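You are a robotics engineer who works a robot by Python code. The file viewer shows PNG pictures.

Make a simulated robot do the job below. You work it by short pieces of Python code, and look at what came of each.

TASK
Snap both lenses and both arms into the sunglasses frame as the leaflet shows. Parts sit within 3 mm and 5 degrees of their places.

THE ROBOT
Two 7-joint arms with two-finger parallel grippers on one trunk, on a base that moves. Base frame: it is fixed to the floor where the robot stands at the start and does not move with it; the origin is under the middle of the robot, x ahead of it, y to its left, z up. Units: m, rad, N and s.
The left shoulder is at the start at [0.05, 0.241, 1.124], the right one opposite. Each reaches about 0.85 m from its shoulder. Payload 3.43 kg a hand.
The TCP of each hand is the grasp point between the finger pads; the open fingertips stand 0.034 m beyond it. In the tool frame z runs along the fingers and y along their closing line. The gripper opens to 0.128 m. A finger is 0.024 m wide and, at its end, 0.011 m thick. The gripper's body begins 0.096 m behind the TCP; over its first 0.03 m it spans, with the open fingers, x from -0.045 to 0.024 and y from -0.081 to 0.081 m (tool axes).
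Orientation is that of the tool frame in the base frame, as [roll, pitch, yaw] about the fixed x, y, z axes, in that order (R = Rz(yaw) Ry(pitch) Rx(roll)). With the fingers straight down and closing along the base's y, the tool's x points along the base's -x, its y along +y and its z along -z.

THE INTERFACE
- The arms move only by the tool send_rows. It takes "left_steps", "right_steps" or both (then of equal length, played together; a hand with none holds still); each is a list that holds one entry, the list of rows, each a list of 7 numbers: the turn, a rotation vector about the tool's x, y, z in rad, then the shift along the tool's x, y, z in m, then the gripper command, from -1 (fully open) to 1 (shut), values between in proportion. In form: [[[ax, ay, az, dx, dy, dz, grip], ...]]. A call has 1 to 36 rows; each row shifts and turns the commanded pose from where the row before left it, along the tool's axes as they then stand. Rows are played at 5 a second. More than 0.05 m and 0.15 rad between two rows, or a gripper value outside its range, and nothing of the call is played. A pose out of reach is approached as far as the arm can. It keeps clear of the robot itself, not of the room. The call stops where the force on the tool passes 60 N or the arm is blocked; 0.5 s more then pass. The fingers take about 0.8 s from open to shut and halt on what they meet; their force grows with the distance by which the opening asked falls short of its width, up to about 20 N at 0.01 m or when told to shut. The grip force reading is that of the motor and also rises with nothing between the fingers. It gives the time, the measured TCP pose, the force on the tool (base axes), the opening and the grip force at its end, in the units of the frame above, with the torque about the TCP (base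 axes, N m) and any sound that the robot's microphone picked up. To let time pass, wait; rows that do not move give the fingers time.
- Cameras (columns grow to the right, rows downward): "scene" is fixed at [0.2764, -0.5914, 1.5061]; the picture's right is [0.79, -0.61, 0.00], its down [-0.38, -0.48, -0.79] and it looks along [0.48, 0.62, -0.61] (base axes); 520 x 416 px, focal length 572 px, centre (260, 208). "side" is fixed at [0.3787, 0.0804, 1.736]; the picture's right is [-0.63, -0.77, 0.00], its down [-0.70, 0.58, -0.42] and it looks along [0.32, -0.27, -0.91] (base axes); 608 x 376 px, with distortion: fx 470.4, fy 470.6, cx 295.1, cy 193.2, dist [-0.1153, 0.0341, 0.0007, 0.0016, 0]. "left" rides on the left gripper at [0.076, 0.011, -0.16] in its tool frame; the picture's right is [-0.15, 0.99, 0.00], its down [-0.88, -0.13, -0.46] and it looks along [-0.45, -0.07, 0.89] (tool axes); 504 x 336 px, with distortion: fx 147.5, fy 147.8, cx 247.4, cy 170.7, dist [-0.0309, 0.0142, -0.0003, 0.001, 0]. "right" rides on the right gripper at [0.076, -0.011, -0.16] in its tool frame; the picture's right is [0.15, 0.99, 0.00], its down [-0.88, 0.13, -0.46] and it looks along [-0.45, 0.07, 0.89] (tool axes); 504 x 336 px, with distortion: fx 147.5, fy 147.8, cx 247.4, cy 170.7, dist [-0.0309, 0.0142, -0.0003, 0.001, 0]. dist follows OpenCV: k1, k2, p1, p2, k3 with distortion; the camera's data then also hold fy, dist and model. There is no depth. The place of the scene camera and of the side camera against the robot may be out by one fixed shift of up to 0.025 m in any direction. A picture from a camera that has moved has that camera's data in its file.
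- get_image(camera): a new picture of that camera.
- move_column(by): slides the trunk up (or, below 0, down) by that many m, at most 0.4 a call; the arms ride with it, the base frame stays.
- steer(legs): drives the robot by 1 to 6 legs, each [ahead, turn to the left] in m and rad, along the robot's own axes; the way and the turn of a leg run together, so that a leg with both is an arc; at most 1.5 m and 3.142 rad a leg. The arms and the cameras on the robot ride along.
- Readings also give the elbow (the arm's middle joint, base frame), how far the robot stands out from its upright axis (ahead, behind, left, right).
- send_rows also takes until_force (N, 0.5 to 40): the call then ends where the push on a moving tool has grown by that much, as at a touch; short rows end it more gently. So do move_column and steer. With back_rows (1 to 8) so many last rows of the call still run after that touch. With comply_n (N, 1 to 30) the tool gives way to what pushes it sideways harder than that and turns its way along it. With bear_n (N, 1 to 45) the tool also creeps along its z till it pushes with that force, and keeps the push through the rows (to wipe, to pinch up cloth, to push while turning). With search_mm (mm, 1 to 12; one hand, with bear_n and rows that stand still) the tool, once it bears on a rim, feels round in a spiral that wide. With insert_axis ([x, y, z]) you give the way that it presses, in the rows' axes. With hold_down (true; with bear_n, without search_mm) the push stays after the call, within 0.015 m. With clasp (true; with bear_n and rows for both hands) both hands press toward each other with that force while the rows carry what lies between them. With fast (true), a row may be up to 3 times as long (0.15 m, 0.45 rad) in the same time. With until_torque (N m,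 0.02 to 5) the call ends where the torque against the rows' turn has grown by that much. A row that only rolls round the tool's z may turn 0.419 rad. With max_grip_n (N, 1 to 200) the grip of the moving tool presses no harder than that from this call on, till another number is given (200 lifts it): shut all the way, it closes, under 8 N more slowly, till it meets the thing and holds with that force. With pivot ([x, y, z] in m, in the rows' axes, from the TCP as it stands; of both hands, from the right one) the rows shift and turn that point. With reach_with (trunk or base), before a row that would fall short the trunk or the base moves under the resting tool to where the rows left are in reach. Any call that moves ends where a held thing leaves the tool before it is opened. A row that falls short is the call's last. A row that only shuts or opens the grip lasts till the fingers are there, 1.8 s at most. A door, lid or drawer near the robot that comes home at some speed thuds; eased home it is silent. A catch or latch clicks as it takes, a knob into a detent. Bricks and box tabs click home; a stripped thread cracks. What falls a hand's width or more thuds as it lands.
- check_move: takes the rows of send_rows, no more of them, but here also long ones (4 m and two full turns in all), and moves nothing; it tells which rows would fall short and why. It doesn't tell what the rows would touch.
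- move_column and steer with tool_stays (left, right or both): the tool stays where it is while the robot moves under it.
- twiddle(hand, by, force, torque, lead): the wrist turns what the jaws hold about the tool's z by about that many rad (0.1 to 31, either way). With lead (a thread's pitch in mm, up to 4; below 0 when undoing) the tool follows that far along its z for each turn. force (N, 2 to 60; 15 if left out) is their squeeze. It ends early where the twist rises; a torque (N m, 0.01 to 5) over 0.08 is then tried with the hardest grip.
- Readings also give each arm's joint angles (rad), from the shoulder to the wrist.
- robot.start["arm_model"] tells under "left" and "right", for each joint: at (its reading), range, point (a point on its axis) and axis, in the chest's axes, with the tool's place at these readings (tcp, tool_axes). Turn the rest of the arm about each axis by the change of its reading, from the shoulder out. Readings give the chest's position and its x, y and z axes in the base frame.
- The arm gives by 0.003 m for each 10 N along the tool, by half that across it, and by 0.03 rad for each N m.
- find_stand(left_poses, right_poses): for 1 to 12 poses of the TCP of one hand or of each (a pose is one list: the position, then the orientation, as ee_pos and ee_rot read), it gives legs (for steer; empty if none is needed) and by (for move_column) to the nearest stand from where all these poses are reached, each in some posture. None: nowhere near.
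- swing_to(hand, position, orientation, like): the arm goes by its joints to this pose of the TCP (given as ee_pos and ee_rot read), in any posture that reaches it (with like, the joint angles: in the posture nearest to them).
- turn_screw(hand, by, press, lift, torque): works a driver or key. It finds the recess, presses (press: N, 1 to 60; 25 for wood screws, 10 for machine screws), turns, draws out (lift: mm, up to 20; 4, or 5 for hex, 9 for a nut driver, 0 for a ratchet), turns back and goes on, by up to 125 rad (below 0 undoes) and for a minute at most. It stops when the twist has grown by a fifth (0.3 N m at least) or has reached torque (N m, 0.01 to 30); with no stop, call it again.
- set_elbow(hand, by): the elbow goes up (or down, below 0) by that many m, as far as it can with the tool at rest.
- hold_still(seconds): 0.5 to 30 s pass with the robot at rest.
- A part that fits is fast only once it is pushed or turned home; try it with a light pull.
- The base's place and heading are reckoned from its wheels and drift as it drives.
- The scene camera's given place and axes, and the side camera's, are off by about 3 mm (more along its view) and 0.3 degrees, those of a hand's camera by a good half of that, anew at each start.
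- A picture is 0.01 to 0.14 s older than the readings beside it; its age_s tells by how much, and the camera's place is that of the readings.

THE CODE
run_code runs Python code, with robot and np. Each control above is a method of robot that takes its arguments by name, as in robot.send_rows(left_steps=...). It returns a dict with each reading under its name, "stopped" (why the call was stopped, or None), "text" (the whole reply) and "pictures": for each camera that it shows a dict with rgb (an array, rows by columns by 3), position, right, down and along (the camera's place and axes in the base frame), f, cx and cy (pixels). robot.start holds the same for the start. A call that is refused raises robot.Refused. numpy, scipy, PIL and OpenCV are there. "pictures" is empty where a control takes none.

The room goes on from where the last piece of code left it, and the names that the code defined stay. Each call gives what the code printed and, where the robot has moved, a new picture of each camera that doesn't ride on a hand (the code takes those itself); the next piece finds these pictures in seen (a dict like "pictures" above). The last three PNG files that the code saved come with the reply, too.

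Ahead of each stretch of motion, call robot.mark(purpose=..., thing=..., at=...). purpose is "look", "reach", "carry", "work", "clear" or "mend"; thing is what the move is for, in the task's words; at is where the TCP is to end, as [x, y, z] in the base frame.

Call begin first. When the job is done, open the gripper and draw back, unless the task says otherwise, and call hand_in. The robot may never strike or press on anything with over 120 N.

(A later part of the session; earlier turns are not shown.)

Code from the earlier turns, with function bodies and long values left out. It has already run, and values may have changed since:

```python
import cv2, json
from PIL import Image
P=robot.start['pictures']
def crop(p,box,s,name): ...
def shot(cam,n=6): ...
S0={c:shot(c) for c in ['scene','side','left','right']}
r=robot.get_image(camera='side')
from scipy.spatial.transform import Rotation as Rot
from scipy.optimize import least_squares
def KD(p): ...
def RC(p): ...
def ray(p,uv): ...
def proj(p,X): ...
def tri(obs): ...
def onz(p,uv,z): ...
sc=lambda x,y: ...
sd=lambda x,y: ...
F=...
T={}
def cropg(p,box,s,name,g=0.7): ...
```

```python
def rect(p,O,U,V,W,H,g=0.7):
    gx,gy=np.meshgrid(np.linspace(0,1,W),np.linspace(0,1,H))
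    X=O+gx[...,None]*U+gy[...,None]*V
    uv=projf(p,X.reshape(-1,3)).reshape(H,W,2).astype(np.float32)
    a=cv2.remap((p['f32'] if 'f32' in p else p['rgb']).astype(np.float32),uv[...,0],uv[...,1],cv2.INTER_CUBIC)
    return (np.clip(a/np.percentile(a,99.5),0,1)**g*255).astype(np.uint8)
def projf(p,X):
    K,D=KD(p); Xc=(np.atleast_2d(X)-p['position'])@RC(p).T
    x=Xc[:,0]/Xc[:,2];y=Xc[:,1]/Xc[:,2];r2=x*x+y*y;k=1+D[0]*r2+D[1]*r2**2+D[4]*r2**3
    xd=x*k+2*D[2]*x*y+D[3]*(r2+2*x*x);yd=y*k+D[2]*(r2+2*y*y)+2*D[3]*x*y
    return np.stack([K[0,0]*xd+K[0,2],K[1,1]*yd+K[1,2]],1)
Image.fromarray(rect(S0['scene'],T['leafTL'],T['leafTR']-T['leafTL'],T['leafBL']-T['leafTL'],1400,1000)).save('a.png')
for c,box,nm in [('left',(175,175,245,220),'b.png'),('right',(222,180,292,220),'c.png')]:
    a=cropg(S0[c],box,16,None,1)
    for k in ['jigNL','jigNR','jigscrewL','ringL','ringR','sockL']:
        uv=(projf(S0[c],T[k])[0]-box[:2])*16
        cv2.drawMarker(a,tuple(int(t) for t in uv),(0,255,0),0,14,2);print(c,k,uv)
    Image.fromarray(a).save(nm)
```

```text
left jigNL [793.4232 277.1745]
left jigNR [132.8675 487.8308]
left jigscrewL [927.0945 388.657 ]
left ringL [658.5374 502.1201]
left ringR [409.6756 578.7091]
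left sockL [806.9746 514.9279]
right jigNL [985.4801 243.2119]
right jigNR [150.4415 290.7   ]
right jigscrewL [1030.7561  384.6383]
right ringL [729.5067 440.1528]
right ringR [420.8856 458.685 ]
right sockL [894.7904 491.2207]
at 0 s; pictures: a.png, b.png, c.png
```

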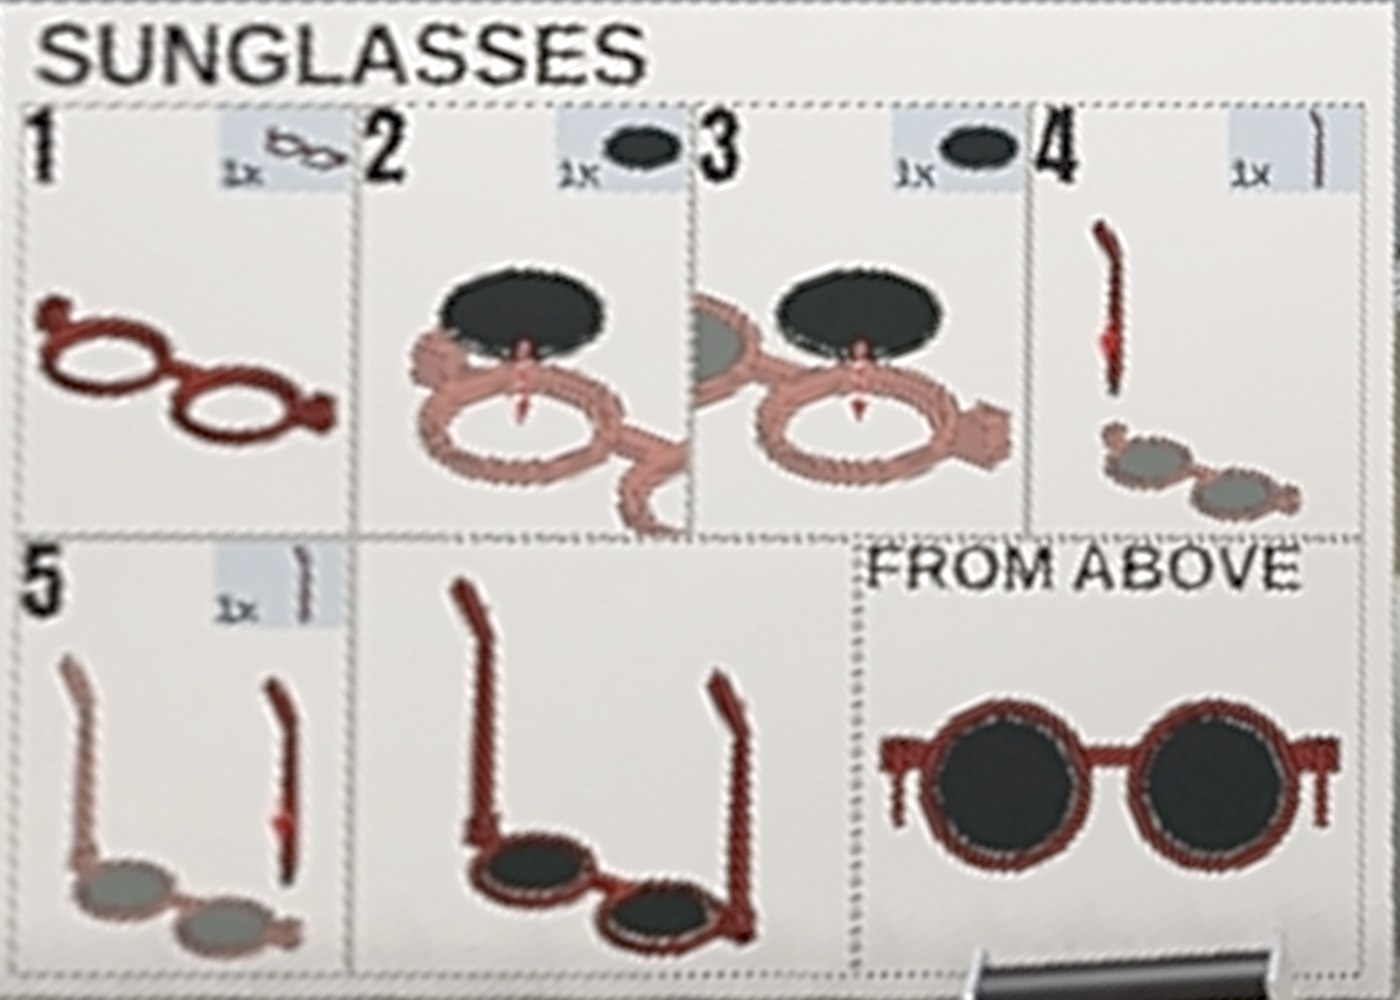

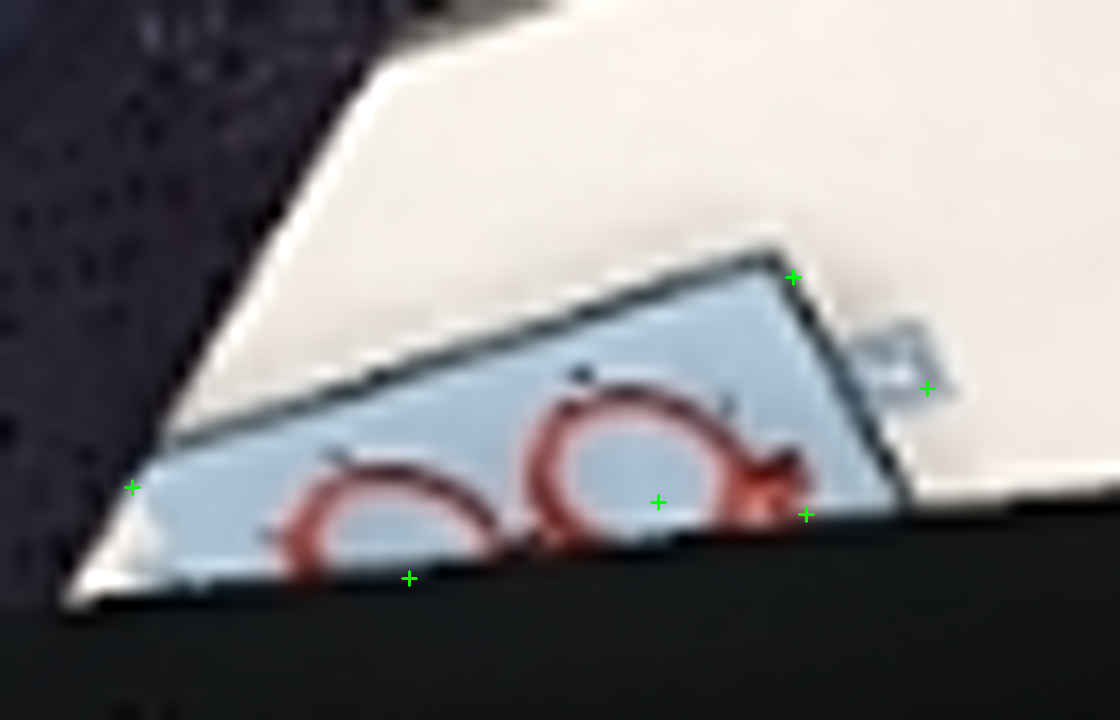

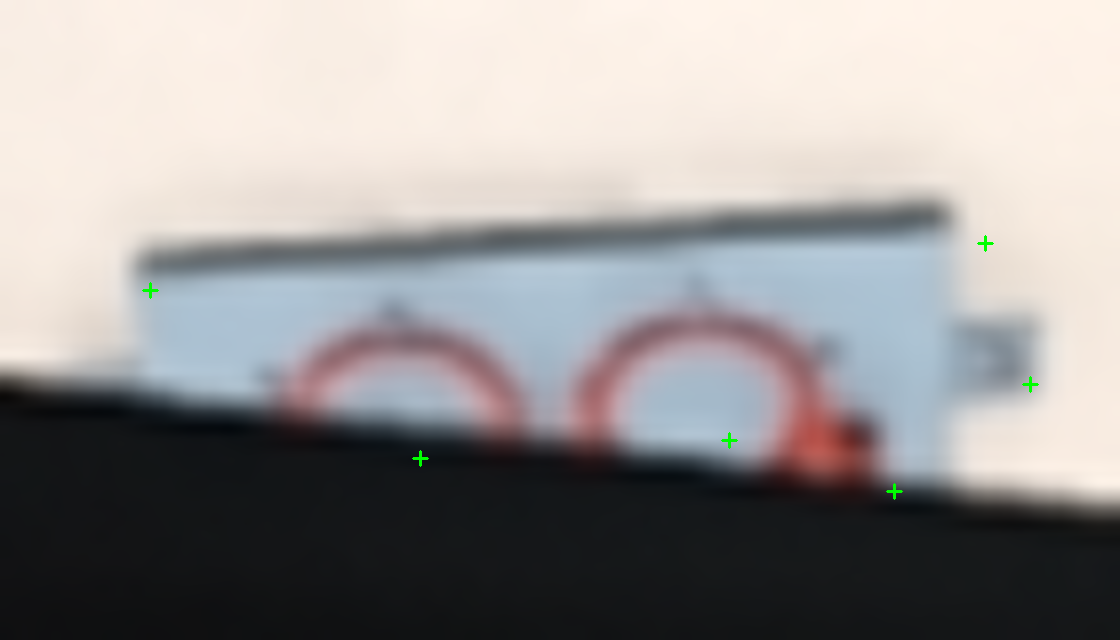

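```python
l=lambda x,y:(175+x/16,175+y/16); r_=lambda x,y:(222+x/16,180+y/16)
T['orange']=onz(S0['scene'],(81,228),0.795)
ob=[('left','jigNL',l(765,268)),('left','jigscrewL',l(897,372)),('left','ringL',l(640,480)),
('right','jigNL',r_(950,228)),('right','jigNR',r_(135,277)),('right','jigscrewL',r_(993,362)),('right','ringL',r_(702,418)),('right','orange',(1108/3,613/3))]
res=least_squares(lambda s:np.concatenate([projf(S0[c],T[k]+s)[0]-uv for c,k,uv in ob]),np.zeros(3))
print(res.x,res.fun); SH=res.x
# sizes
for nm,a,b,z in [('lensL',(205+470/11,200+872/11),(205+762/11,200+872/11),.8145),('lensR',(285+152/12,265+435/12),(285+487/12,265+440/12),.8145),
 ('ringRout',(185+508/12,300+690/12),(185+960/12,300+690/12),.8075),('ringRin',(185+540/12,300+690/12),(185+925/12,300+690/12),.8075),('ledge',(185+572/12,300+700/12),(185+897/12,300+700/12),.803)]:
    print(nm,np.linalg.norm(onz(S0['scene'],a,z)-onz(S0['scene'],b,z)))
for a,b in [('jigscrewL','jigscrewR'),('rackscrewL','rackscrewR'),('ringL','ringR'),('sockL','sockR'),('holdL','holdR'),('tipL','tipR')]:
    d=T[a]-T[b];print(a,np.degrees(np.arctan2(-d[0],d[1])),np.linalg.norm(d))
cropg(S0['side'],(195,215,265,285),14,'a.png')
cropg(S0['side'],(245,145,315,215),14,'b.png')
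cropg(S0['side'],(270,218,340,288),14,'c.png')
```

```text
[ 0.0028 -0.0064 -0.0097] [ 0.6298 -0.1454  0.6279  0.226   0.2104  0.4389 -0.3983 -0.317  -0.662  -0.4574 -0.1754  0.0562 -0.5303 -0.0656  0.6401  0.0029]
lensL 0.045184457308289815
lensR 0.04549598617542942
ringRout 0.05620784532778691
ringRin 0.047876151105534066
ledge 0.040618103534117635
jigscrewL 12.532394076600708 0.20381833579995112
rackscrewL 12.524769646169652 0.3035866682734135
ringL 12.218273918183383 0.06752637628656957
sockL 12.369044657356865 0.13685893707046642
holdL 12.642424339163286 0.24046360788037252
tipL 12.570251165073474 0.2399973119740964
at 0 s; pictures: a.png, b.png, c.png
```

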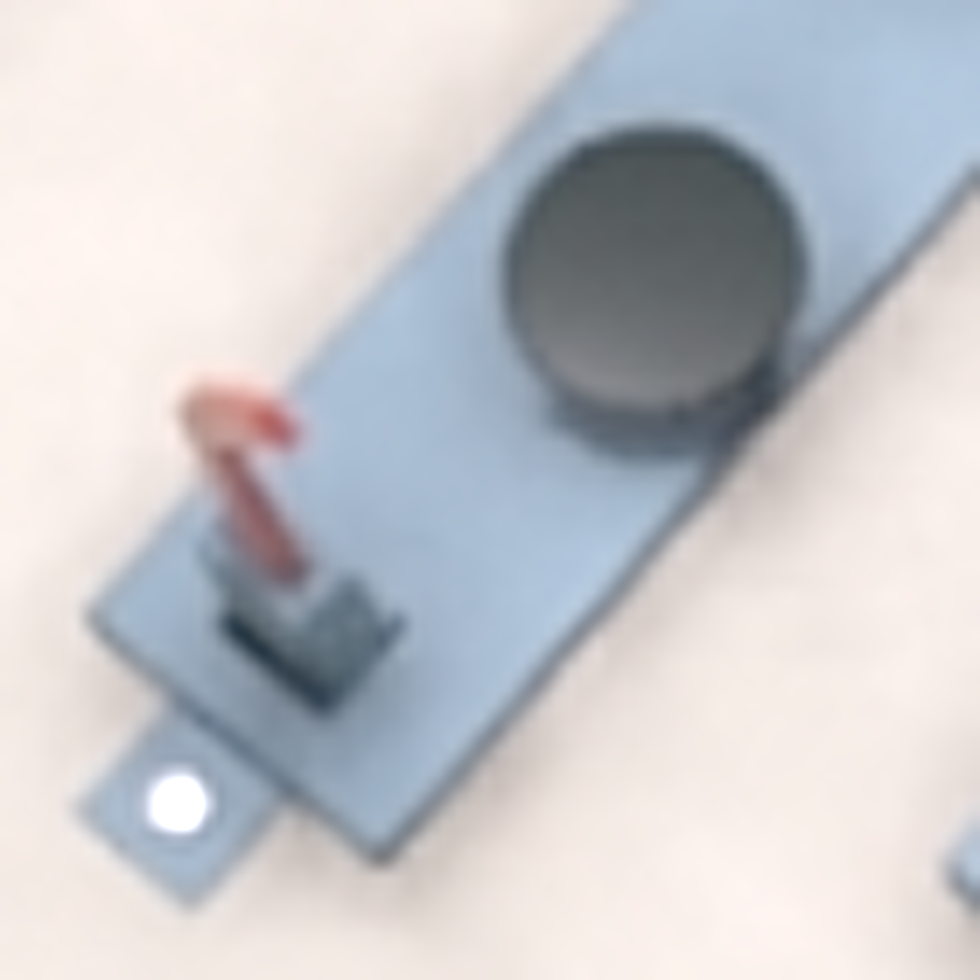

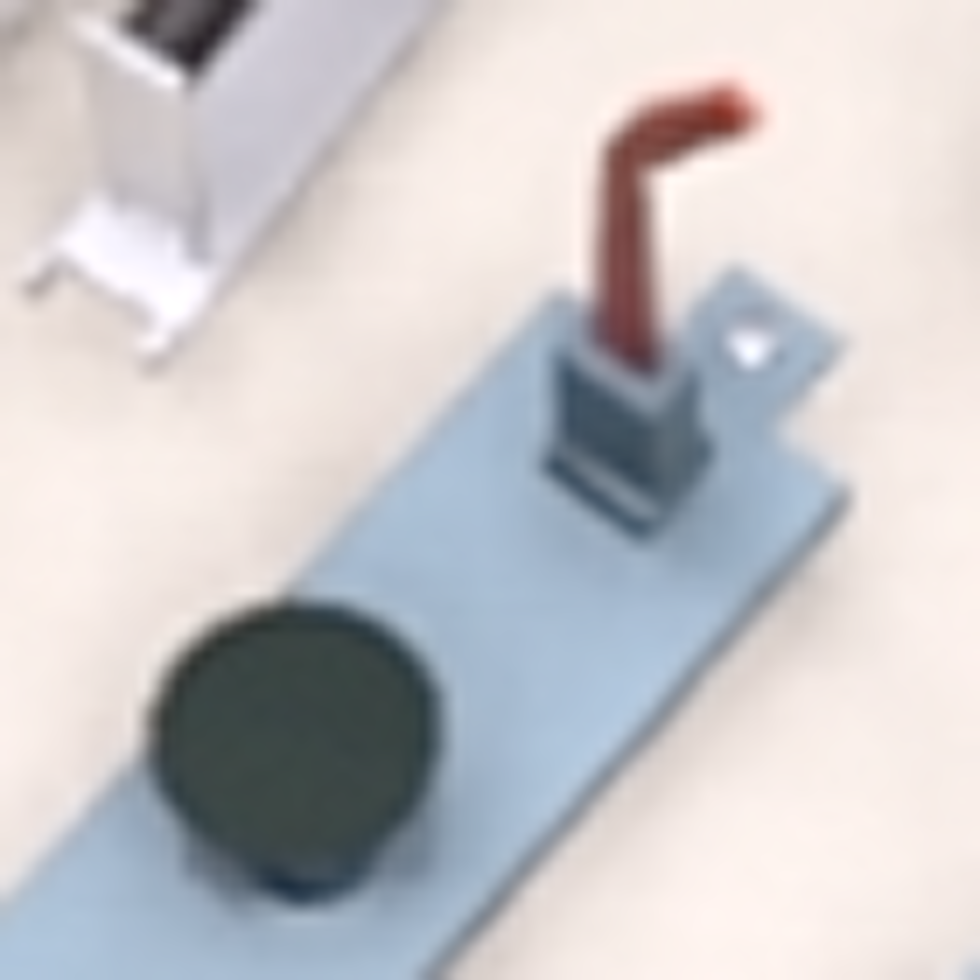

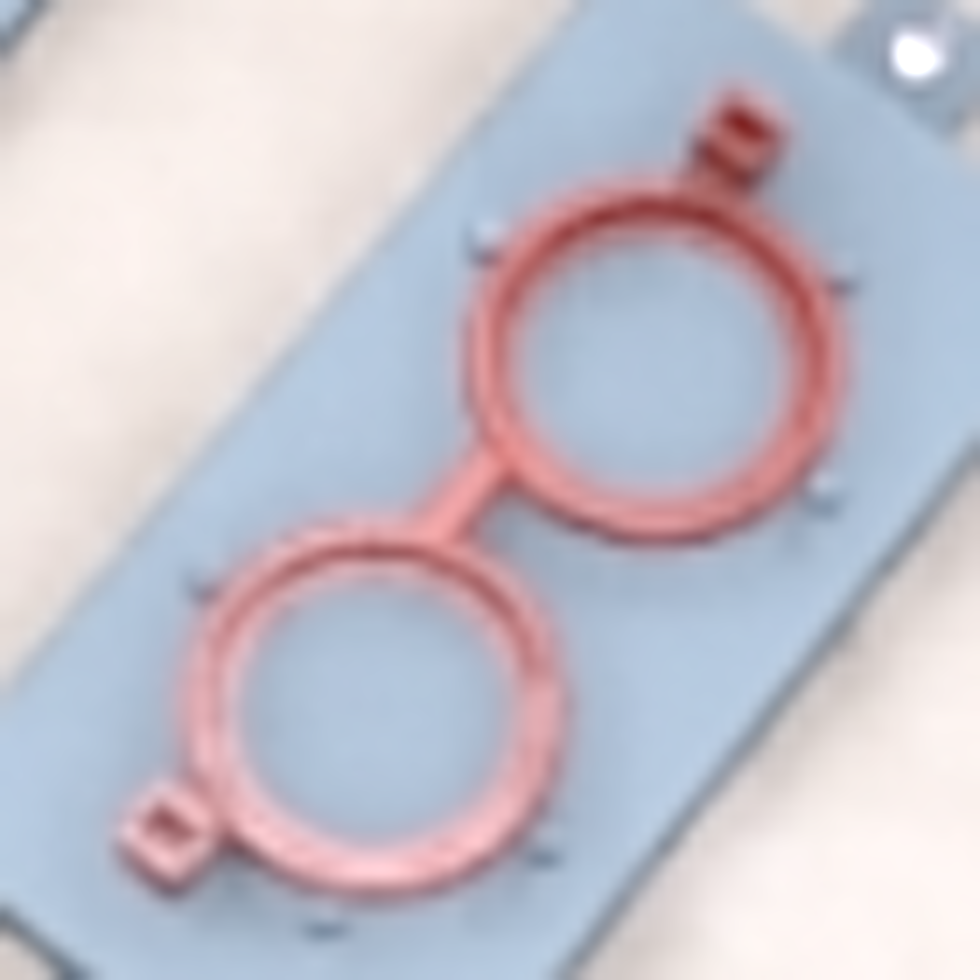

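```python
YAW=np.radians(12.53)
R0=np.diag([-1.,1,-1])
def Rt(psi,yaw=None): return Rot.from_euler('z',(YAW if yaw is None else yaw)+np.radians(psi)).as_matrix()@R0
def pose(p,R): return [*map(float,p),*map(float,Rot.from_matrix(R).as_euler('xyz'))]
W={k:v+SH for k,v in T.items()}
up=lambda z:np.array([0,0,z])
ps=[pose(W['lensL']+up(.031),Rt(70)),pose(W['lensR']+up(.031),Rt(70)),pose(W['ringL']+up(.034),Rt(70)),pose(W['ringR']+up(.034),Rt(70)),
pose(W['holdL']+up(.05),Rt(0)),pose(W['holdR']+up(.05),Rt(0)),pose(W['holdL']+up(.16),Rt(0)),pose(W['holdR']+up(.16),Rt(0)),pose(W['sockL']+up(.08),Rt(0)),pose(W['sockR']+up(.08),Rt(0)),pose(W['sockR']+up(.2),Rt(0))]
print(robot.find_stand(right_poses=ps)['text'])
print('edge',onz(S0['scene'],(150,388),.79)+SH,onz(S0['scene'],(60,312),.79)+SH,onz(S0['side'],(498,93),.79)+SH)
print('tiffin top',tri([(S0['scene'],(33,119)),(S0['right'],(1447/3,810/3)),(S0['left'],(1322/3,625/3))]))
print('footL',tri([(S0['right'],(963/3,380/3)),(S0['left'],(870/3,332/3))]),'footR',tri([(S0['right'],(571/3,407/3)),(S0['left'],(526/3,466/3))]))
print('wheel',onz(S0['right'],(800/3,255/3),.08))
```

```text
legs: [[0.0, 0.321], [0.2372, 0.0], [0.0, -0.321]]
by: 0.0
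edge [ 0.457  -0.107   0.7803] [0.4111 0.1136 0.7803] [ 0.6091 -0.7745  0.7803]
tiffin top (array([0.5588, 0.5221, 0.9465]), [21.1, 29.3, 21.8])
footL (array([0.3725, 0.396 , 0.0242]), [0.4, 0.4]) footR (array([ 0.5994, -0.6279,  0.008 ]), [0.2, 0.2])
wheel [ 0.1612 -0.0902  0.08  ]
at 0 s; pictures: scene, side
```

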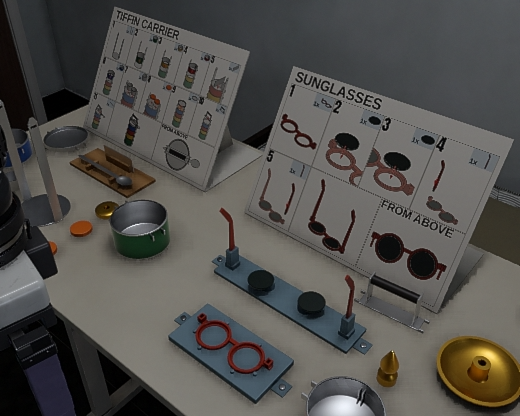

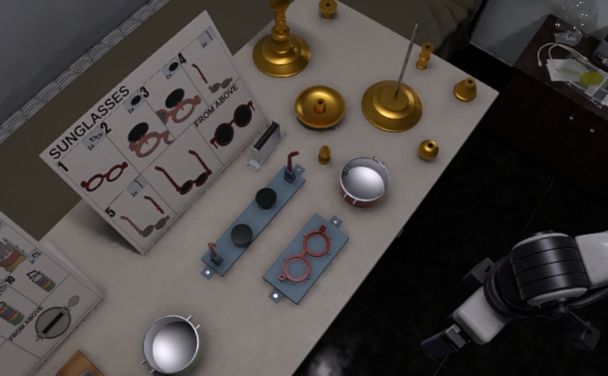

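```python
AM=robot.start['arm_model']['right']
q0=np.array(AM['at']);QR=np.array(AM['range']);PT=np.array(AM['point']);AX=np.array(AM['axis']);AX/=np.linalg.norm(AX,axis=1)[:,None]
def fk(q):
    R=np.eye(3);t=np.zeros(3);pts=[]
    for i in range(7):
        pts.append(R@PT[i]+t)
        Ri=Rot.from_rotvec(AX[i]*(q[i]-q0[i])).as_matrix(); t=t+R@(PT[i]-Ri@PT[i]); R=R@Ri
    return R@np.array(AM['tcp'])+t,R@np.array(AM['tool_axes']).T,np.array(pts)
def ik(p,R,q):
    q=q.copy()
    for it in range(4):
        qq=q.copy()
        f=lambda x:(lambda a:np.r_[(a[0]-p)*10,Rot.from_matrix(a[1]@R.T).as_rotvec()*2,(x-qq)*.03])(fk(x))
        q=least_squares(f,np.clip(q,QR[:,0]+.051,QR[:,1]-.051),bounds=(QR[:,0]+.05,QR[:,1]-.05)).x
    return q,np.linalg.norm(fk(q)[0]-p)
for a,th,col in [(0.14,.22,0),(0.17,.22,0),(0.17,.30,0)]:
    b=np.array([a/th*np.sin(th),a/th*(1-np.cos(th)),1.1235+col]);Rb=Rot.from_euler('z',th).as_matrix();q=q0.copy();print(a,th,b)
    for i in [0,2,1,3,4,6,8,5,7,10,9]:
        p=np.array(ps[i][:3]);R=Rot.from_euler('xyz',ps[i][3:]).as_matrix()
        q,e=ik(Rb.T@(p-b),Rb.T@R,q); el=Rb@fk(q)[2][3]+b
        o=S0['scene']['position']+SH;d=np.r_[p[:2],.8]-o;d/=np.linalg.norm(d)
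        print(i,q.round(2),round(e,4),el.round(2),np.linalg.norm(np.cross(el-o,d)).round(3))
b=onz(S0['scene'],(45,210),.79)+SH;print('tiffin',b)
for z in [.95,1.0,1.05]: print(onz(S0['scene'],(33,119),z)+SH,onz(S0['scene'],(0,100),z)+SH)
```

```text
0.14 0.22 [0.1389 0.0153 1.1235]
0 [-1.1   2.52  0.76  1.9  -1.68  0.83 -2.95] 0.0369 [ 0.51 -0.32  1.23] 0.065
2 [-1.06  2.51  0.74  2.11 -1.57  0.96 -2.95] 0.0114 [ 0.51 -0.33  1.24] 0.114
1 [-1.06  2.52  0.58  1.84 -1.76  0.77 -2.95] 0.0329 [ 0.51 -0.33  1.23] 0.085
3 [-0.84  2.52  0.39  2.2  -1.66  0.72 -2.95] 0.0172 [ 0.48 -0.34  1.28] 0.127
4 [-1.1   2.52  0.93  1.73 -1.25  0.93 -2.21] 0.0537 [ 0.51 -0.32  1.23] 0.061
6 [-1.1   2.52  1.21  1.62 -1.21  1.27 -2.23] 0.0387 [ 0.51 -0.32  1.24] 0.064
8 [-1.1   2.5   0.99  1.95 -1.31  1.18 -1.99] 0.0 [ 0.51 -0.33  1.23] 0.106
5 [-1.1   2.44  0.69  1.3  -1.04  1.16 -2.81] 0.0 [ 0.5  -0.34  1.22] 0.088
7 [-0.92  2.46  0.73  1.25 -0.98  1.4  -2.84] 0.0 [ 0.48 -0.35  1.26] 0.108
10 [-0.58  2.24  0.68  1.89 -1.05  1.39 -2.47] 0.0 [ 0.41 -0.41  1.28] 0.057
9 [-0.81  2.24  0.59  1.96 -1.26  1.11 -2.38] 0.0 [ 0.45 -0.41  1.25] 0.055
0.17 0.22 [0.1686 0.0186 1.1235]
0 [-1.1   2.52  0.78  1.94 -1.65  0.88 -2.95] 0.0296 [ 0.54 -0.32  1.23] 0.086
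2 [-1.07  2.47  0.77  2.18 -1.57  0.99 -2.95] 0.0075 [ 0.53 -0.33  1.23] 0.13
1 [-1.01  2.52  0.55  1.91 -1.73  0.77 -2.95] 0.0295 [ 0.53 -0.33  1.24] 0.1
3 [-0.8   2.52  0.35  2.27 -1.65  0.7  -2.95] 0.014 [ 0.5  -0.33  1.29] 0.145
4 [-1.1   2.52  0.95  1.79 -1.27  0.96 -2.15] 0.0453 [ 0.54 -0.32  1.23] 0.086
6 [-1.1   2.52  1.24  1.68 -1.21  1.31 -2.17] 0.0313 [ 0.54 -0.32  1.24] 0.088
8 [-1.1   2.46  1.01  2.07 -1.36  1.19 -1.9 ] 0.0 [ 0.53 -0.33  1.23] 0.127
5 [-1.1   2.32  0.79  1.47 -1.19  1.21 -2.69] 0.0 [ 0.52 -0.37  1.21] 0.061
7 [-0.92  2.33  0.85  1.42 -1.11  1.45 -2.73] 0.0 [ 0.5  -0.38  1.25] 0.079
10 [-0.65  2.1   0.85  2.01 -1.14  1.51 -2.35] 0.0 [ 0.44 -0.43  1.25] 0.038
9 [-0.88  2.09  0.73  2.08 -1.39  1.23 -2.28] 0.0 [ 0.46 -0.43  1.22] 0.045
0.17 0.3 [0.1675 0.0253 1.1235]
0 [-1.1   2.52  0.75  1.91 -1.6   0.95 -2.95] 0.0208 [ 0.56 -0.28  1.23] 0.114
2 [-0.95  2.39  0.61  2.25 -1.57  0.93 -2.95] 0.0063 [ 0.54 -0.33  1.25] 0.145
1 [-0.88  2.52  0.33  1.97 -1.7   0.64 -2.95] 0.0275 [ 0.54 -0.3   1.27] 0.139
3 [-0.68  2.52  0.14  2.32 -1.66  0.59 -2.95] 0.0129 [ 0.51 -0.31  1.31] 0.175
4 [-1.1   2.52  0.92  1.74 -1.24  1.05 -2.13] 0.024 [ 0.56 -0.28  1.23] 0.11
6 [-1.1   2.52  1.23  1.62 -1.2   1.43 -2.15] 0.0123 [ 0.56 -0.28  1.24] 0.113
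8 [-1.1   2.31  1.02  2.15 -1.41  1.24 -1.86] 0.0 [ 0.54 -0.34  1.21] 0.129
5 [-1.1   2.12  0.86  1.55 -1.31  1.28 -2.65] 0.0 [ 0.52 -0.39  1.19] 0.041
7 [-0.91  2.14  0.93  1.5  -1.23  1.54 -2.68] 0.0 [ 0.5  -0.39  1.23] 0.057
10 [-0.7   1.9   0.98  2.07 -1.23  1.67 -2.3 ] 0.0 [ 0.45 -0.44  1.2 ] 0.034
9 [-0.92  1.86  0.83  2.15 -1.49  1.38 -2.27] 0.0 [ 0.46 -0.44  1.17] 0.042
tiffin [0.4951 0.396  0.7803]
[0.539  0.4748 0.9403] [0.5139 0.5975 0.9403]
[0.5156 0.3783 0.9903] [0.4928 0.49   0.9903]
[0.4923 0.2819 1.0403] [0.4717 0.3825 1.0403]
at 0 s; pictures: none, as the robot has not moved
```

```python
def setarm(h):
    global AM,q0,QR,PT,AX
    AM=robot.start['arm_model'][h]
    q0=np.array(AM['at']);QR=np.array(AM['range']);PT=np.array(AM['point']);AX=np.array(AM['axis']);AX/=np.linalg.norm(AX,axis=1)[:,None]
def test(a,th,col,psiL,psiR,qs):
    b=np.array([a/th*np.sin(th),a/th*(1-np.cos(th)),1.1235+col]);Rb=Rot.from_euler('z',th).as_matrix();q=np.array(qs);print(a,th,b,psiL,psiR)
    for nm,dz,psi in [('lensL',.031,psiL),('ringL',.034,psiL),('lensR',.031,psiR),('ringR',.034,psiR),('holdL',.05,0),('holdL',.12,0),('sockL',.08,0),('sockL',.19,0),('holdR',.16,0),('holdR',.05,0),('sockR',.08,0)]:
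        p=W[nm]+up(dz);R=Rt(psi)
        q,e=ik(Rb.T@(p-b),Rb.T@R,q); J=fk(q)[2]@Rb.T+b
        pts=np.r_[np.linspace(J[1],J[3],10),np.linspace(J[3],J[5],10)]
        cl=[]
        for c in ['scene','side']:
            o=S0[c]['position']+SH;d=np.r_[p[:2],.8]-o;d/=np.linalg.norm(d);cl.append(np.linalg.norm(np.cross(pts-o,d),axis=1).min().round(3))
        print(nm,q.round(2),round(e,4),J[3].round(2),np.array(cl))
setarm('right')
test(.17,.22,0,-70,-70,[2.3,.5,-1.6,2.0,-1,1.5,-1.])
test(.17,.22,0.0,70,70,[1.6,.7,-1.0,2.0,-1,1.8,-2.])
setarm('left')
test(.21,-.3,0,-80,-80,q0)
test(.21,-.3,0,70,70,q0)
```

```text
0.17 0.22 [0.1686 0.0186 1.1235] -70 -70
lensL [ 1.78  0.57 -2.04  1.54 -1.38  1.23 -1.02] 0.0 [ 0.56 -0.3   1.17] [0.045 0.095]
ringL [ 1.86  0.82 -2.11  2.12 -1.57  1.2  -0.68] 0.0 [ 0.53 -0.37  1.18] [0.033 0.072]
lensR [ 1.76  0.76 -2.03  1.48 -1.4   1.26 -1.26] 0.0 [ 0.54 -0.35  1.16] [0.034 0.112]
ringR [ 1.84  1.06 -2.08  2.13 -1.6   1.27 -0.88] 0.0 [ 0.49 -0.43  1.16] [0.004 0.086]
holdL [ 1.73  0.42 -1.84  1.45 -1.4   1.39 -2.15] 0.0 [ 0.58 -0.25  1.16] [0.041 0.101]
holdL [ 1.83  0.42 -1.78  1.43 -1.32  1.51 -2.16] 0.0 [ 0.57 -0.25  1.2 ] [0.057 0.121]
sockL [ 1.81  0.76 -1.86  2.07 -1.47  1.38 -1.86] 0.0 [ 0.54 -0.35  1.17] [0.03 0.08]
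sockL [ 2.    0.76 -1.71  2.   -1.23  1.58 -1.91] 0.0 [ 0.53 -0.35  1.22] [0.046 0.108]
holdR [ 1.93  0.91 -1.8   1.42 -1.37  1.66 -2.65] 0.0 [ 0.51 -0.39  1.19] [0.035 0.182]
holdR [ 1.75  0.94 -1.87  1.47 -1.45  1.42 -2.63] 0.0 [ 0.51 -0.4   1.15] [0.011 0.139]
sockR [ 1.82  1.18 -1.87  2.08 -1.52  1.46 -2.25] 0.0 [ 0.46 -0.45  1.15] [0.024 0.114]
0.17 0.22 [0.1686 0.0186 1.1235] 70 70
lensL [ 2.    0.48 -2.35  1.83 -1.57  0.94 -2.95] 0.0224 [ 0.55 -0.28  1.23] [0.085 0.028]
ringL [ 2.07  0.67 -2.37  2.18 -1.57  0.99 -2.95] 0.0075 [ 0.53 -0.33  1.23] [0.073 0.052]
lensR [ 2.08  0.62 -2.52  1.88 -1.72  0.87 -2.95] 0.0307 [ 0.54 -0.32  1.23] [0.091 0.029]
ringR [ 2.16  0.82 -2.52  2.26 -1.71  1.   -2.95] 0.0164 [ 0.5  -0.38  1.23] [0.07  0.044]
holdL [ 1.96  0.31 -2.21  1.45 -1.1   1.15 -2.23] 0.0 [ 0.56 -0.22  1.23] [0.087 0.101]
holdL [ 2.07  0.33 -2.15  1.43 -1.03  1.29 -2.26] 0.0 [ 0.55 -0.23  1.26] [0.096 0.12 ]
sockL [ 2.17  0.6  -2.29  2.07 -1.26  1.06 -1.93] 0.0 [ 0.53 -0.32  1.26] [0.081 0.08 ]
sockL [ 2.36  0.65 -2.15  2.   -1.03  1.31 -2.04] 0.0 [ 0.49 -0.34  1.3 ] [0.084 0.108]
holdR [ 2.21  0.82 -2.26  1.42 -1.13  1.46 -2.72] 0.0 [ 0.5  -0.38  1.25] [0.076 0.184]
holdR [ 2.02  0.84 -2.32  1.47 -1.21  1.22 -2.68] 0.0 [ 0.52 -0.38  1.21] [0.057 0.14 ]
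sockR [ 2.23  1.07 -2.37  2.08 -1.4   1.25 -2.27] 0.0 [ 0.46 -0.43  1.21] [0.021 0.114]
0.21 -0.3 [ 0.2069 -0.0313  1.1235] -80 -80
lensL [ 1.57  0.53 -1.74  1.62 -1.58  1.41 -2.94] 0.0 [0.63 0.24 1.12] [0.192 0.083]
ringL [ 1.56  0.41 -1.74  1.93 -1.64  1.41 -2.49] 0.0 [0.64 0.2  1.12] [0.172 0.065]
lensR [ 1.56  0.23 -1.73  1.26 -1.57  1.4  -2.95] 0.0056 [0.63 0.14 1.12] [0.179 0.069]
ringR [ 1.56  0.2  -1.73  1.67 -1.6   1.41 -2.55] 0.0 [0.63 0.13 1.12] [0.164 0.071]
holdL [ 1.67  0.77 -1.73  1.82 -1.53  1.47 -1.58] 0.0 [0.61 0.31 1.14] [0.229 0.094]
holdL [ 1.78  0.77 -1.66  1.81 -1.41  1.59 -1.59] 0.0 [0.61 0.31 1.17] [0.28  0.113]
sockL [ 1.68  0.54 -1.7   2.05 -1.52  1.46 -1.12] 0.0 [0.63 0.24 1.15] [0.213 0.075]
sockL [ 1.86  0.53 -1.53  1.98 -1.27  1.64 -1.16] 0.0 [0.62 0.24 1.2 ] [0.286 0.098]
holdR [ 1.78 -0.12 -1.63  0.68 -1.38  1.68 -1.83] 0.0 [0.6  0.04 1.19] [0.277 0.073]
holdR [ 1.6  -0.08 -1.71  0.77 -1.45  1.5  -1.78] 0.0 [0.61 0.05 1.13] [0.205 0.064]
sockR [ 1.67  0.12 -1.7   1.51 -1.46  1.46 -1.24] 0.0 [0.63 0.11 1.15] [0.193 0.085]
0.21 -0.3 [ 0.2069 -0.0313  1.1235] 70 70
lensL [ 1.57  0.54 -1.73  1.62 -1.58  1.41 -0.32] 0.0 [0.63 0.24 1.12] [0.192 0.083]
ringL [ 1.56  0.41 -1.74  1.93 -1.64  1.41  0.13] 0.0 [0.64 0.2  1.12] [0.172 0.065]
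lensR [ 1.53  0.21 -1.68  1.18 -1.56  1.44 -0.43] 0.0 [0.63 0.14 1.11] [0.185 0.076]
ringR [ 1.53  0.21 -1.7   1.67 -1.62  1.44  0.07] 0.0 [0.63 0.14 1.11] [0.164 0.07 ]
holdL [ 1.62  0.78 -1.66  1.82 -1.56  1.5  -1.58] 0.0 [0.61 0.31 1.13] [0.229 0.094]
holdL [ 1.73  0.77 -1.59  1.81 -1.44  1.63 -1.59] 0.0 [0.61 0.31 1.16] [0.28  0.112]
sockL [ 1.63  0.54 -1.64  2.04 -1.55  1.51 -1.12] 0.0 [0.63 0.24 1.14] [0.213 0.074]
sockL [ 1.81  0.53 -1.48  1.98 -1.29  1.68 -1.15] 0.0 [0.62 0.24 1.19] [0.286 0.098]
holdR [ 1.76 -0.11 -1.59  0.68 -1.42  1.69 -1.83] 0.0 [0.6  0.04 1.18] [0.277 0.073]
holdR [ 1.59 -0.08 -1.66  0.77 -1.49  1.52 -1.78] 0.0 [0.61 0.05 1.13] [0.205 0.063]
sockR [ 1.64  0.12 -1.66  1.51 -1.5   1.49 -1.24] 0.0 [0.63 0.11 1.14] [0.193 0.084]
at 0 s; pictures: none, as the robot has not moved
```

```python
test(.14,-.72,0,65,65,q0)
robot.mark(purpose='reach',thing='left lens',at=[float(t) for t in W['lensL']+up(.031)])
r=robot.steer(legs=[[0.14,-0.72]]);print(r['text'])
```

```text
0.14 -0.72 [ 0.1282 -0.0483  1.1235] 65 65
lensL [ 1.56  1.21 -1.72  1.79 -1.61  1.41 -0.49] 0.0 [0.61 0.23 1.12] [0.192 0.078]
ringL [ 1.54  1.11 -1.73  2.15 -1.69  1.42 -0.02] 0.0 [0.62 0.2  1.12] [0.172 0.063]
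lensR [ 1.54  0.9  -1.68  1.45 -1.58  1.43 -0.52] 0.0 [0.63 0.14 1.11] [0.185 0.077]
ringR [ 1.52  0.9  -1.69  1.94 -1.66  1.43 -0.02] 0.0 [0.63 0.14 1.11] [0.164 0.071]
holdL [ 1.6   1.46 -1.64  1.93 -1.58  1.53 -1.73] 0.0 [0.57 0.29 1.12] [0.229 0.086]
holdL [ 1.72  1.44 -1.54  1.91 -1.49  1.73 -1.73] 0.0 [0.57 0.29 1.13] [0.28  0.101]
sockL [ 1.6   1.26 -1.61  2.24 -1.57  1.55 -1.23] 0.0 [0.6  0.24 1.13] [0.213 0.071]
sockL [ 1.82  1.22 -1.46  2.17 -1.3   1.8  -1.22] 0.0 [0.6  0.23 1.16] [0.286 0.093]
holdR [ 1.75  0.64 -1.57  1.13 -1.49  1.73 -1.7 ] 0.0 [0.63 0.06 1.17] [0.277 0.091]
holdR [ 1.57  0.67 -1.62  1.19 -1.55  1.53 -1.68] 0.0 [0.63 0.06 1.12] [0.205 0.076]
sockR [ 1.6   0.81 -1.62  1.81 -1.56  1.54 -1.21] 0.0 [0.64 0.11 1.13] [0.193 0.085]
clock: 2.4
left_ee_pos: [0.4036, -0.1808, 1.086]
left_ee_rot: [-3.141, 0.0, 2.437]
left_ft_force: [-0.2, -1.1, -0.7]
left_moment: [-0.01, -0.02, -0.01]
left_gripper_width: 0.128
left_gripper_force: 0.1
left_joint angles: [2.009, 0.483, -1.314, 2.032, -1.007, 1.782, -1.48]
left_elbow: [0.5996, 0.0362, 1.2498]
right_ee_pos: [0.2439, -0.4015, 1.0469]
right_ee_rot: [3.14, -0.002, 2.436]
right_ft_force: [0.2, -0.3, 0.2]
right_moment: [0.01, 0.01, 0.0]
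right_gripper_width: 0.1277
right_gripper_force: 0.1
right_joint angles: [-0.349, 2.426, 0.775, 2.19, -0.782, 1.309, -2.143]
right_elbow: [-0.0399, -0.4721, 1.3465]
trunk travel left (down, up): [-0.295, 0.106]
robot x, y, heading: [0.1327, -0.0482, -0.704]
stands out: [0.369, 0.28, 0.431, 0.505]
chest position: [0.1292, -0.0478, 1.1233]
chest axes: [[0.7616, -0.6481, 0.0002], [0.6481, 0.7616, -0.0003], [0.0001, 0.0004, 1.0]]
at 2 s; pictures: scene, side
```

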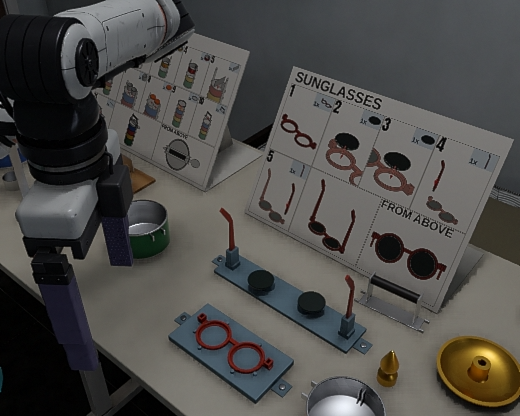

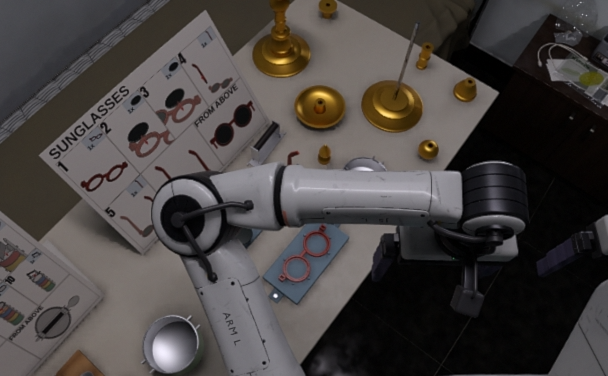

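```python
LOG=[]
last=r
def cur(r=None):
    r=r or last
    return np.array(r['left_ee_pos'],float),Rot.from_euler('xyz',r['left_ee_rot']).as_matrix()
def fkw(r):
    p,R,_=fk(np.array(r['left_joint angles']));C=np.array(r['chest axes']).T
    return C@p+r['chest position'],C@R
def snap(name,cams=('scene','side','left'),n=6):
    s={c:shot(c,n if c=='left' else 3) for c in cams};s['r']=last;s['name']=name;LOG.append(s)
    p,R=cur();
    if 'left' in s: print('cam in tool',R.T@(s['left']['position']-p),Rot.from_matrix(R.T@RC(s['left']).T).as_rotvec(),'fk-p',fkw(last)[0]-p)
    return s
s=snap('stand')
print(r['left_ee_pos'],r['left_ee_rot'],r['left_joint angles'])
cropg(s['scene'],(20,150,160,390),5,'a.png',.55)
cropg(s['left'],(0,0,504,336),3,'b.png',.8)
gw=lambda w:float(np.clip(1-2*w/0.128,-1,1))
def mkrows(p0,Ra,path):
    rows=[];p=p0;R=Ra
    for p1,R1,g in path:
        rows.append([*map(float,Rot.from_matrix(R.T@R1).as_rotvec()),*map(float,R.T@(p1-p)),float(g)]);p,R=p1,R1
    return rows
def ease(n):
    t=np.arange(1,n+1)/n;return 0.6*(t*t*(3-2*t))+0.4*t
def bez(P,t):
    P=[np.array(x,float) for x in P]
    while len(P)>1:P=[(1-t)*a+t*b for a,b in zip(P,P[1:])]
    return P[0]
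def plan(pts,R1,g0,g1,n,start=None):
    p0,Ra=start or cur();rv=Rot.from_matrix(Ra.T@R1).as_rotvec()
    path=[(bez([p0]+list(pts),t),Ra@Rot.from_rotvec(rv*t).as_matrix(),g0+(g1-g0)*t) for t in ease(n)]
    rows=mkrows(p0,Ra,path);a=np.array(rows);print('max row',np.linalg.norm(a[:,:3],axis=1).max().round(3),np.linalg.norm(a[:,3:6],axis=1).max().round(4))
    return rows
tgt=W['lensL']+up(.11)
rows=plan([[.62,-.11,1.06],tgt+[-.01,-.005,.09],tgt],Rt(68),-1,gw(.07),19)
print(tgt,robot.check_move(left_steps=[rows])['text'])
```

```text
cam in tool [ 0.0767  0.0119 -0.1611] [-0.3492 -0.406   1.6821] fk-p [ 0.0001  0.     -0.0004]
[0.4036, -0.1808, 1.086] [-3.141, 0.0, 2.437] [2.009, 0.483, -1.314, 2.032, -1.007, 1.782, -1.48]
max row 0.144 0.0307
[ 0.7066 -0.0498  0.9147] every row is in reach
at 2 s; pictures: scene, side, a.png, b.png
```

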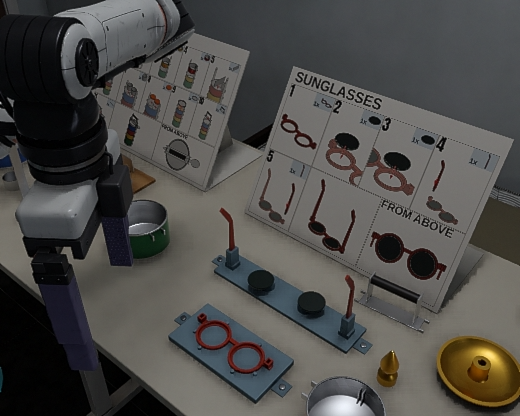

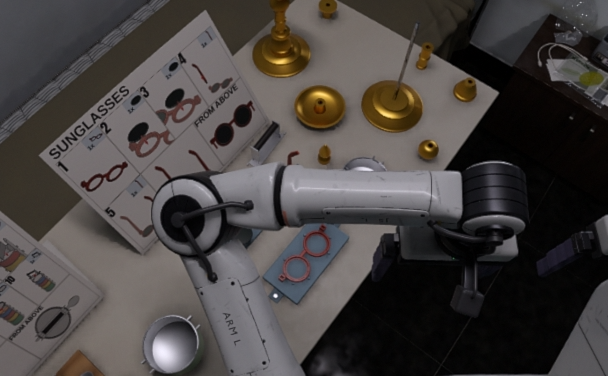

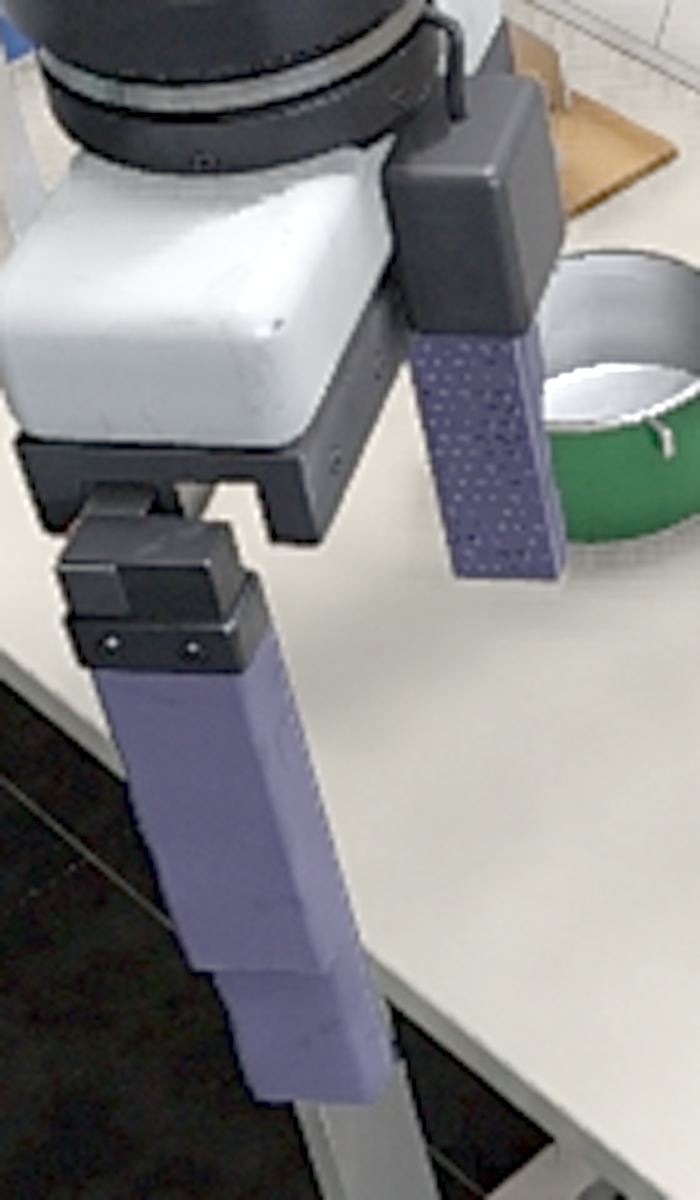

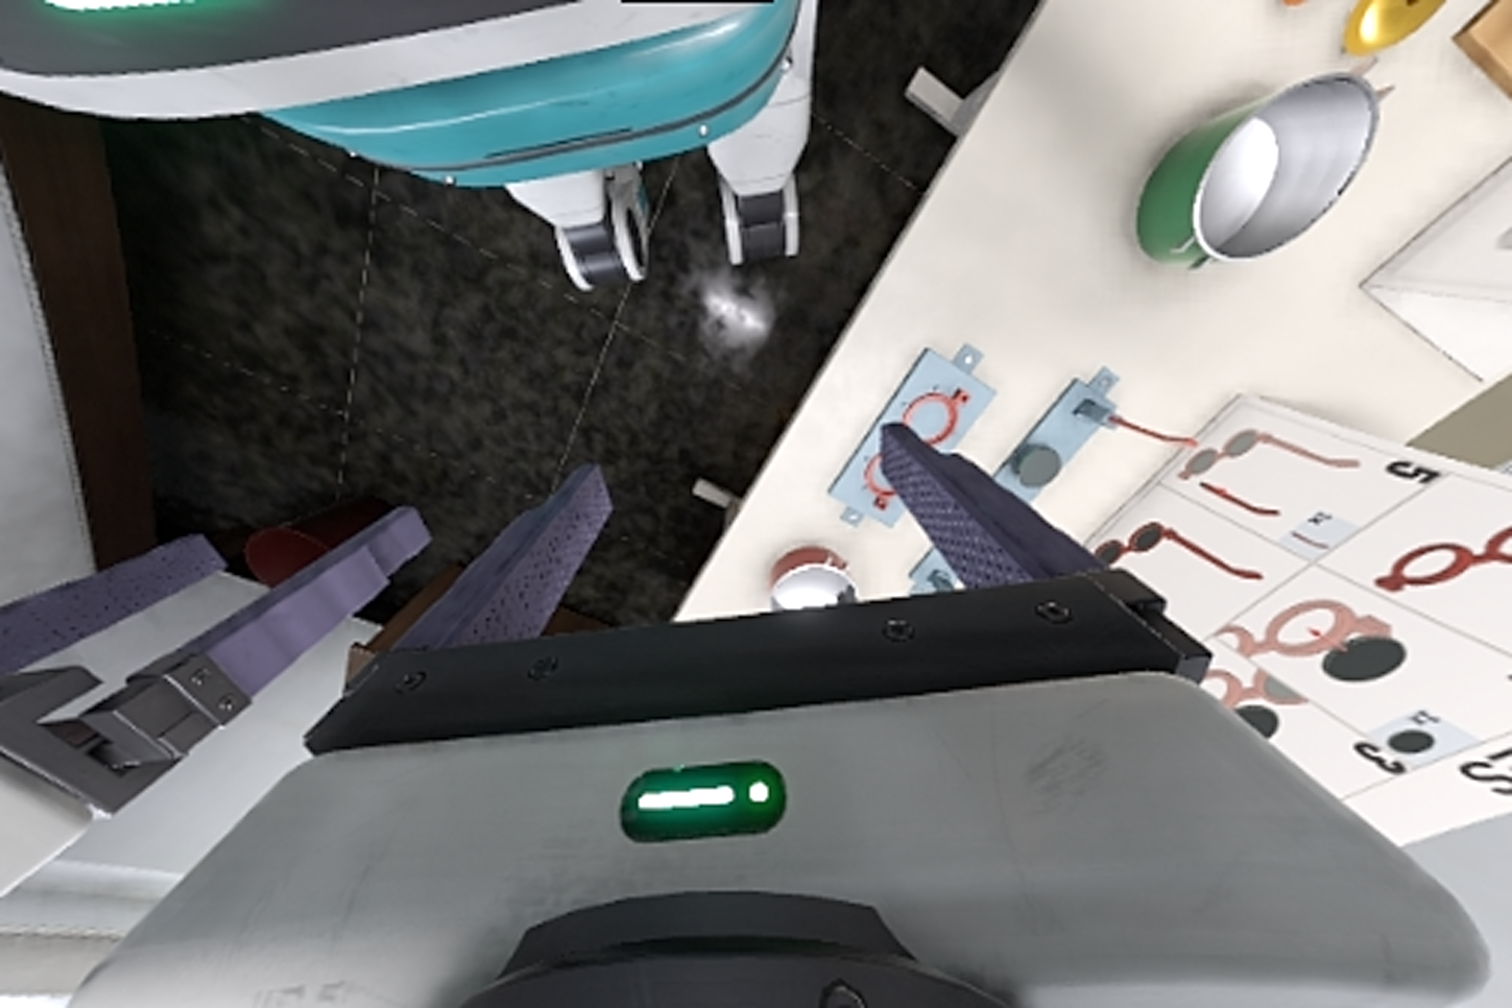

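```python
ob=[('jigscrewL',(968/3,359/3)),('jigscrewR',(851/3,517/3)),('rackscrewL',(1104/3,379/3)),('lensL',(1039/3,467/3)),('ringL',(932/3,420/3)),('tipL',(1195/3,442/3)),('jigFL',(997/3,391/3)),('leafBL',(1239/3,394/3))]
res=least_squares(lambda x:np.concatenate([projf(s['left'],T[k]+x)[0]-uv for k,uv in ob]),np.zeros(3));print(res.x,res.fun);SH2=res.x
def tipcorners(w):
    return np.array([[x,sg*(w/2+t),.034] for sg in(-1,1) for x,t in[(-.012,0),(.012,0),(.012,.011),(-.012,.011)]])
def overlay(p,box,sc_,name,polys=(),pts=(),g=.7,th=1):
    a=cropg(p,box,sc_,None,g)
    for X in polys:
        uv=(projf(p,X)-box[:2])*sc_-.5
        cv2.polylines(a,[np.round(uv*16).astype(np.int32)],True,(0,255,0),th,cv2.LINE_AA,4)
    for X in pts:
        uv=(projf(p,X)[0]-box[:2])*sc_
        cv2.drawMarker(a,tuple(int(t) for t in uv),(255,255,0),0,12,1)
    if name: Image.fromarray(a).save(name)
    return a
p,R=cur();C=tipcorners(.128)@R.T+p
ps_=dict(s['scene']);ps_['position']=ps_['position']+SH2
overlay(ps_,(55,245,145,385),8,'a.png',[C[:4],C[4:]],g=.55)
overlay(s['left'],(180,105,410,205),6,'b.png',[C[:4],C[4:]],[T[k]+SH2 for k in T])
ps_=dict(s['side']);ps_['position']=ps_['position']+SH2
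overlay(ps_,(360,225,460,300),10,'c.png',[C[:4],C[4:]],g=.55);
```

```text
[ 0.0007  0.0004 -0.0073] [ 0.5141 -0.9035  0.2113 -0.5927  0.882   0.8433 -0.2132  0.372  -0.7179 -0.3946 -0.3648  0.2894 -0.1941  0.0066  0.0286  0.2351]
at 2 s; pictures: a.png, b.png, c.png
```

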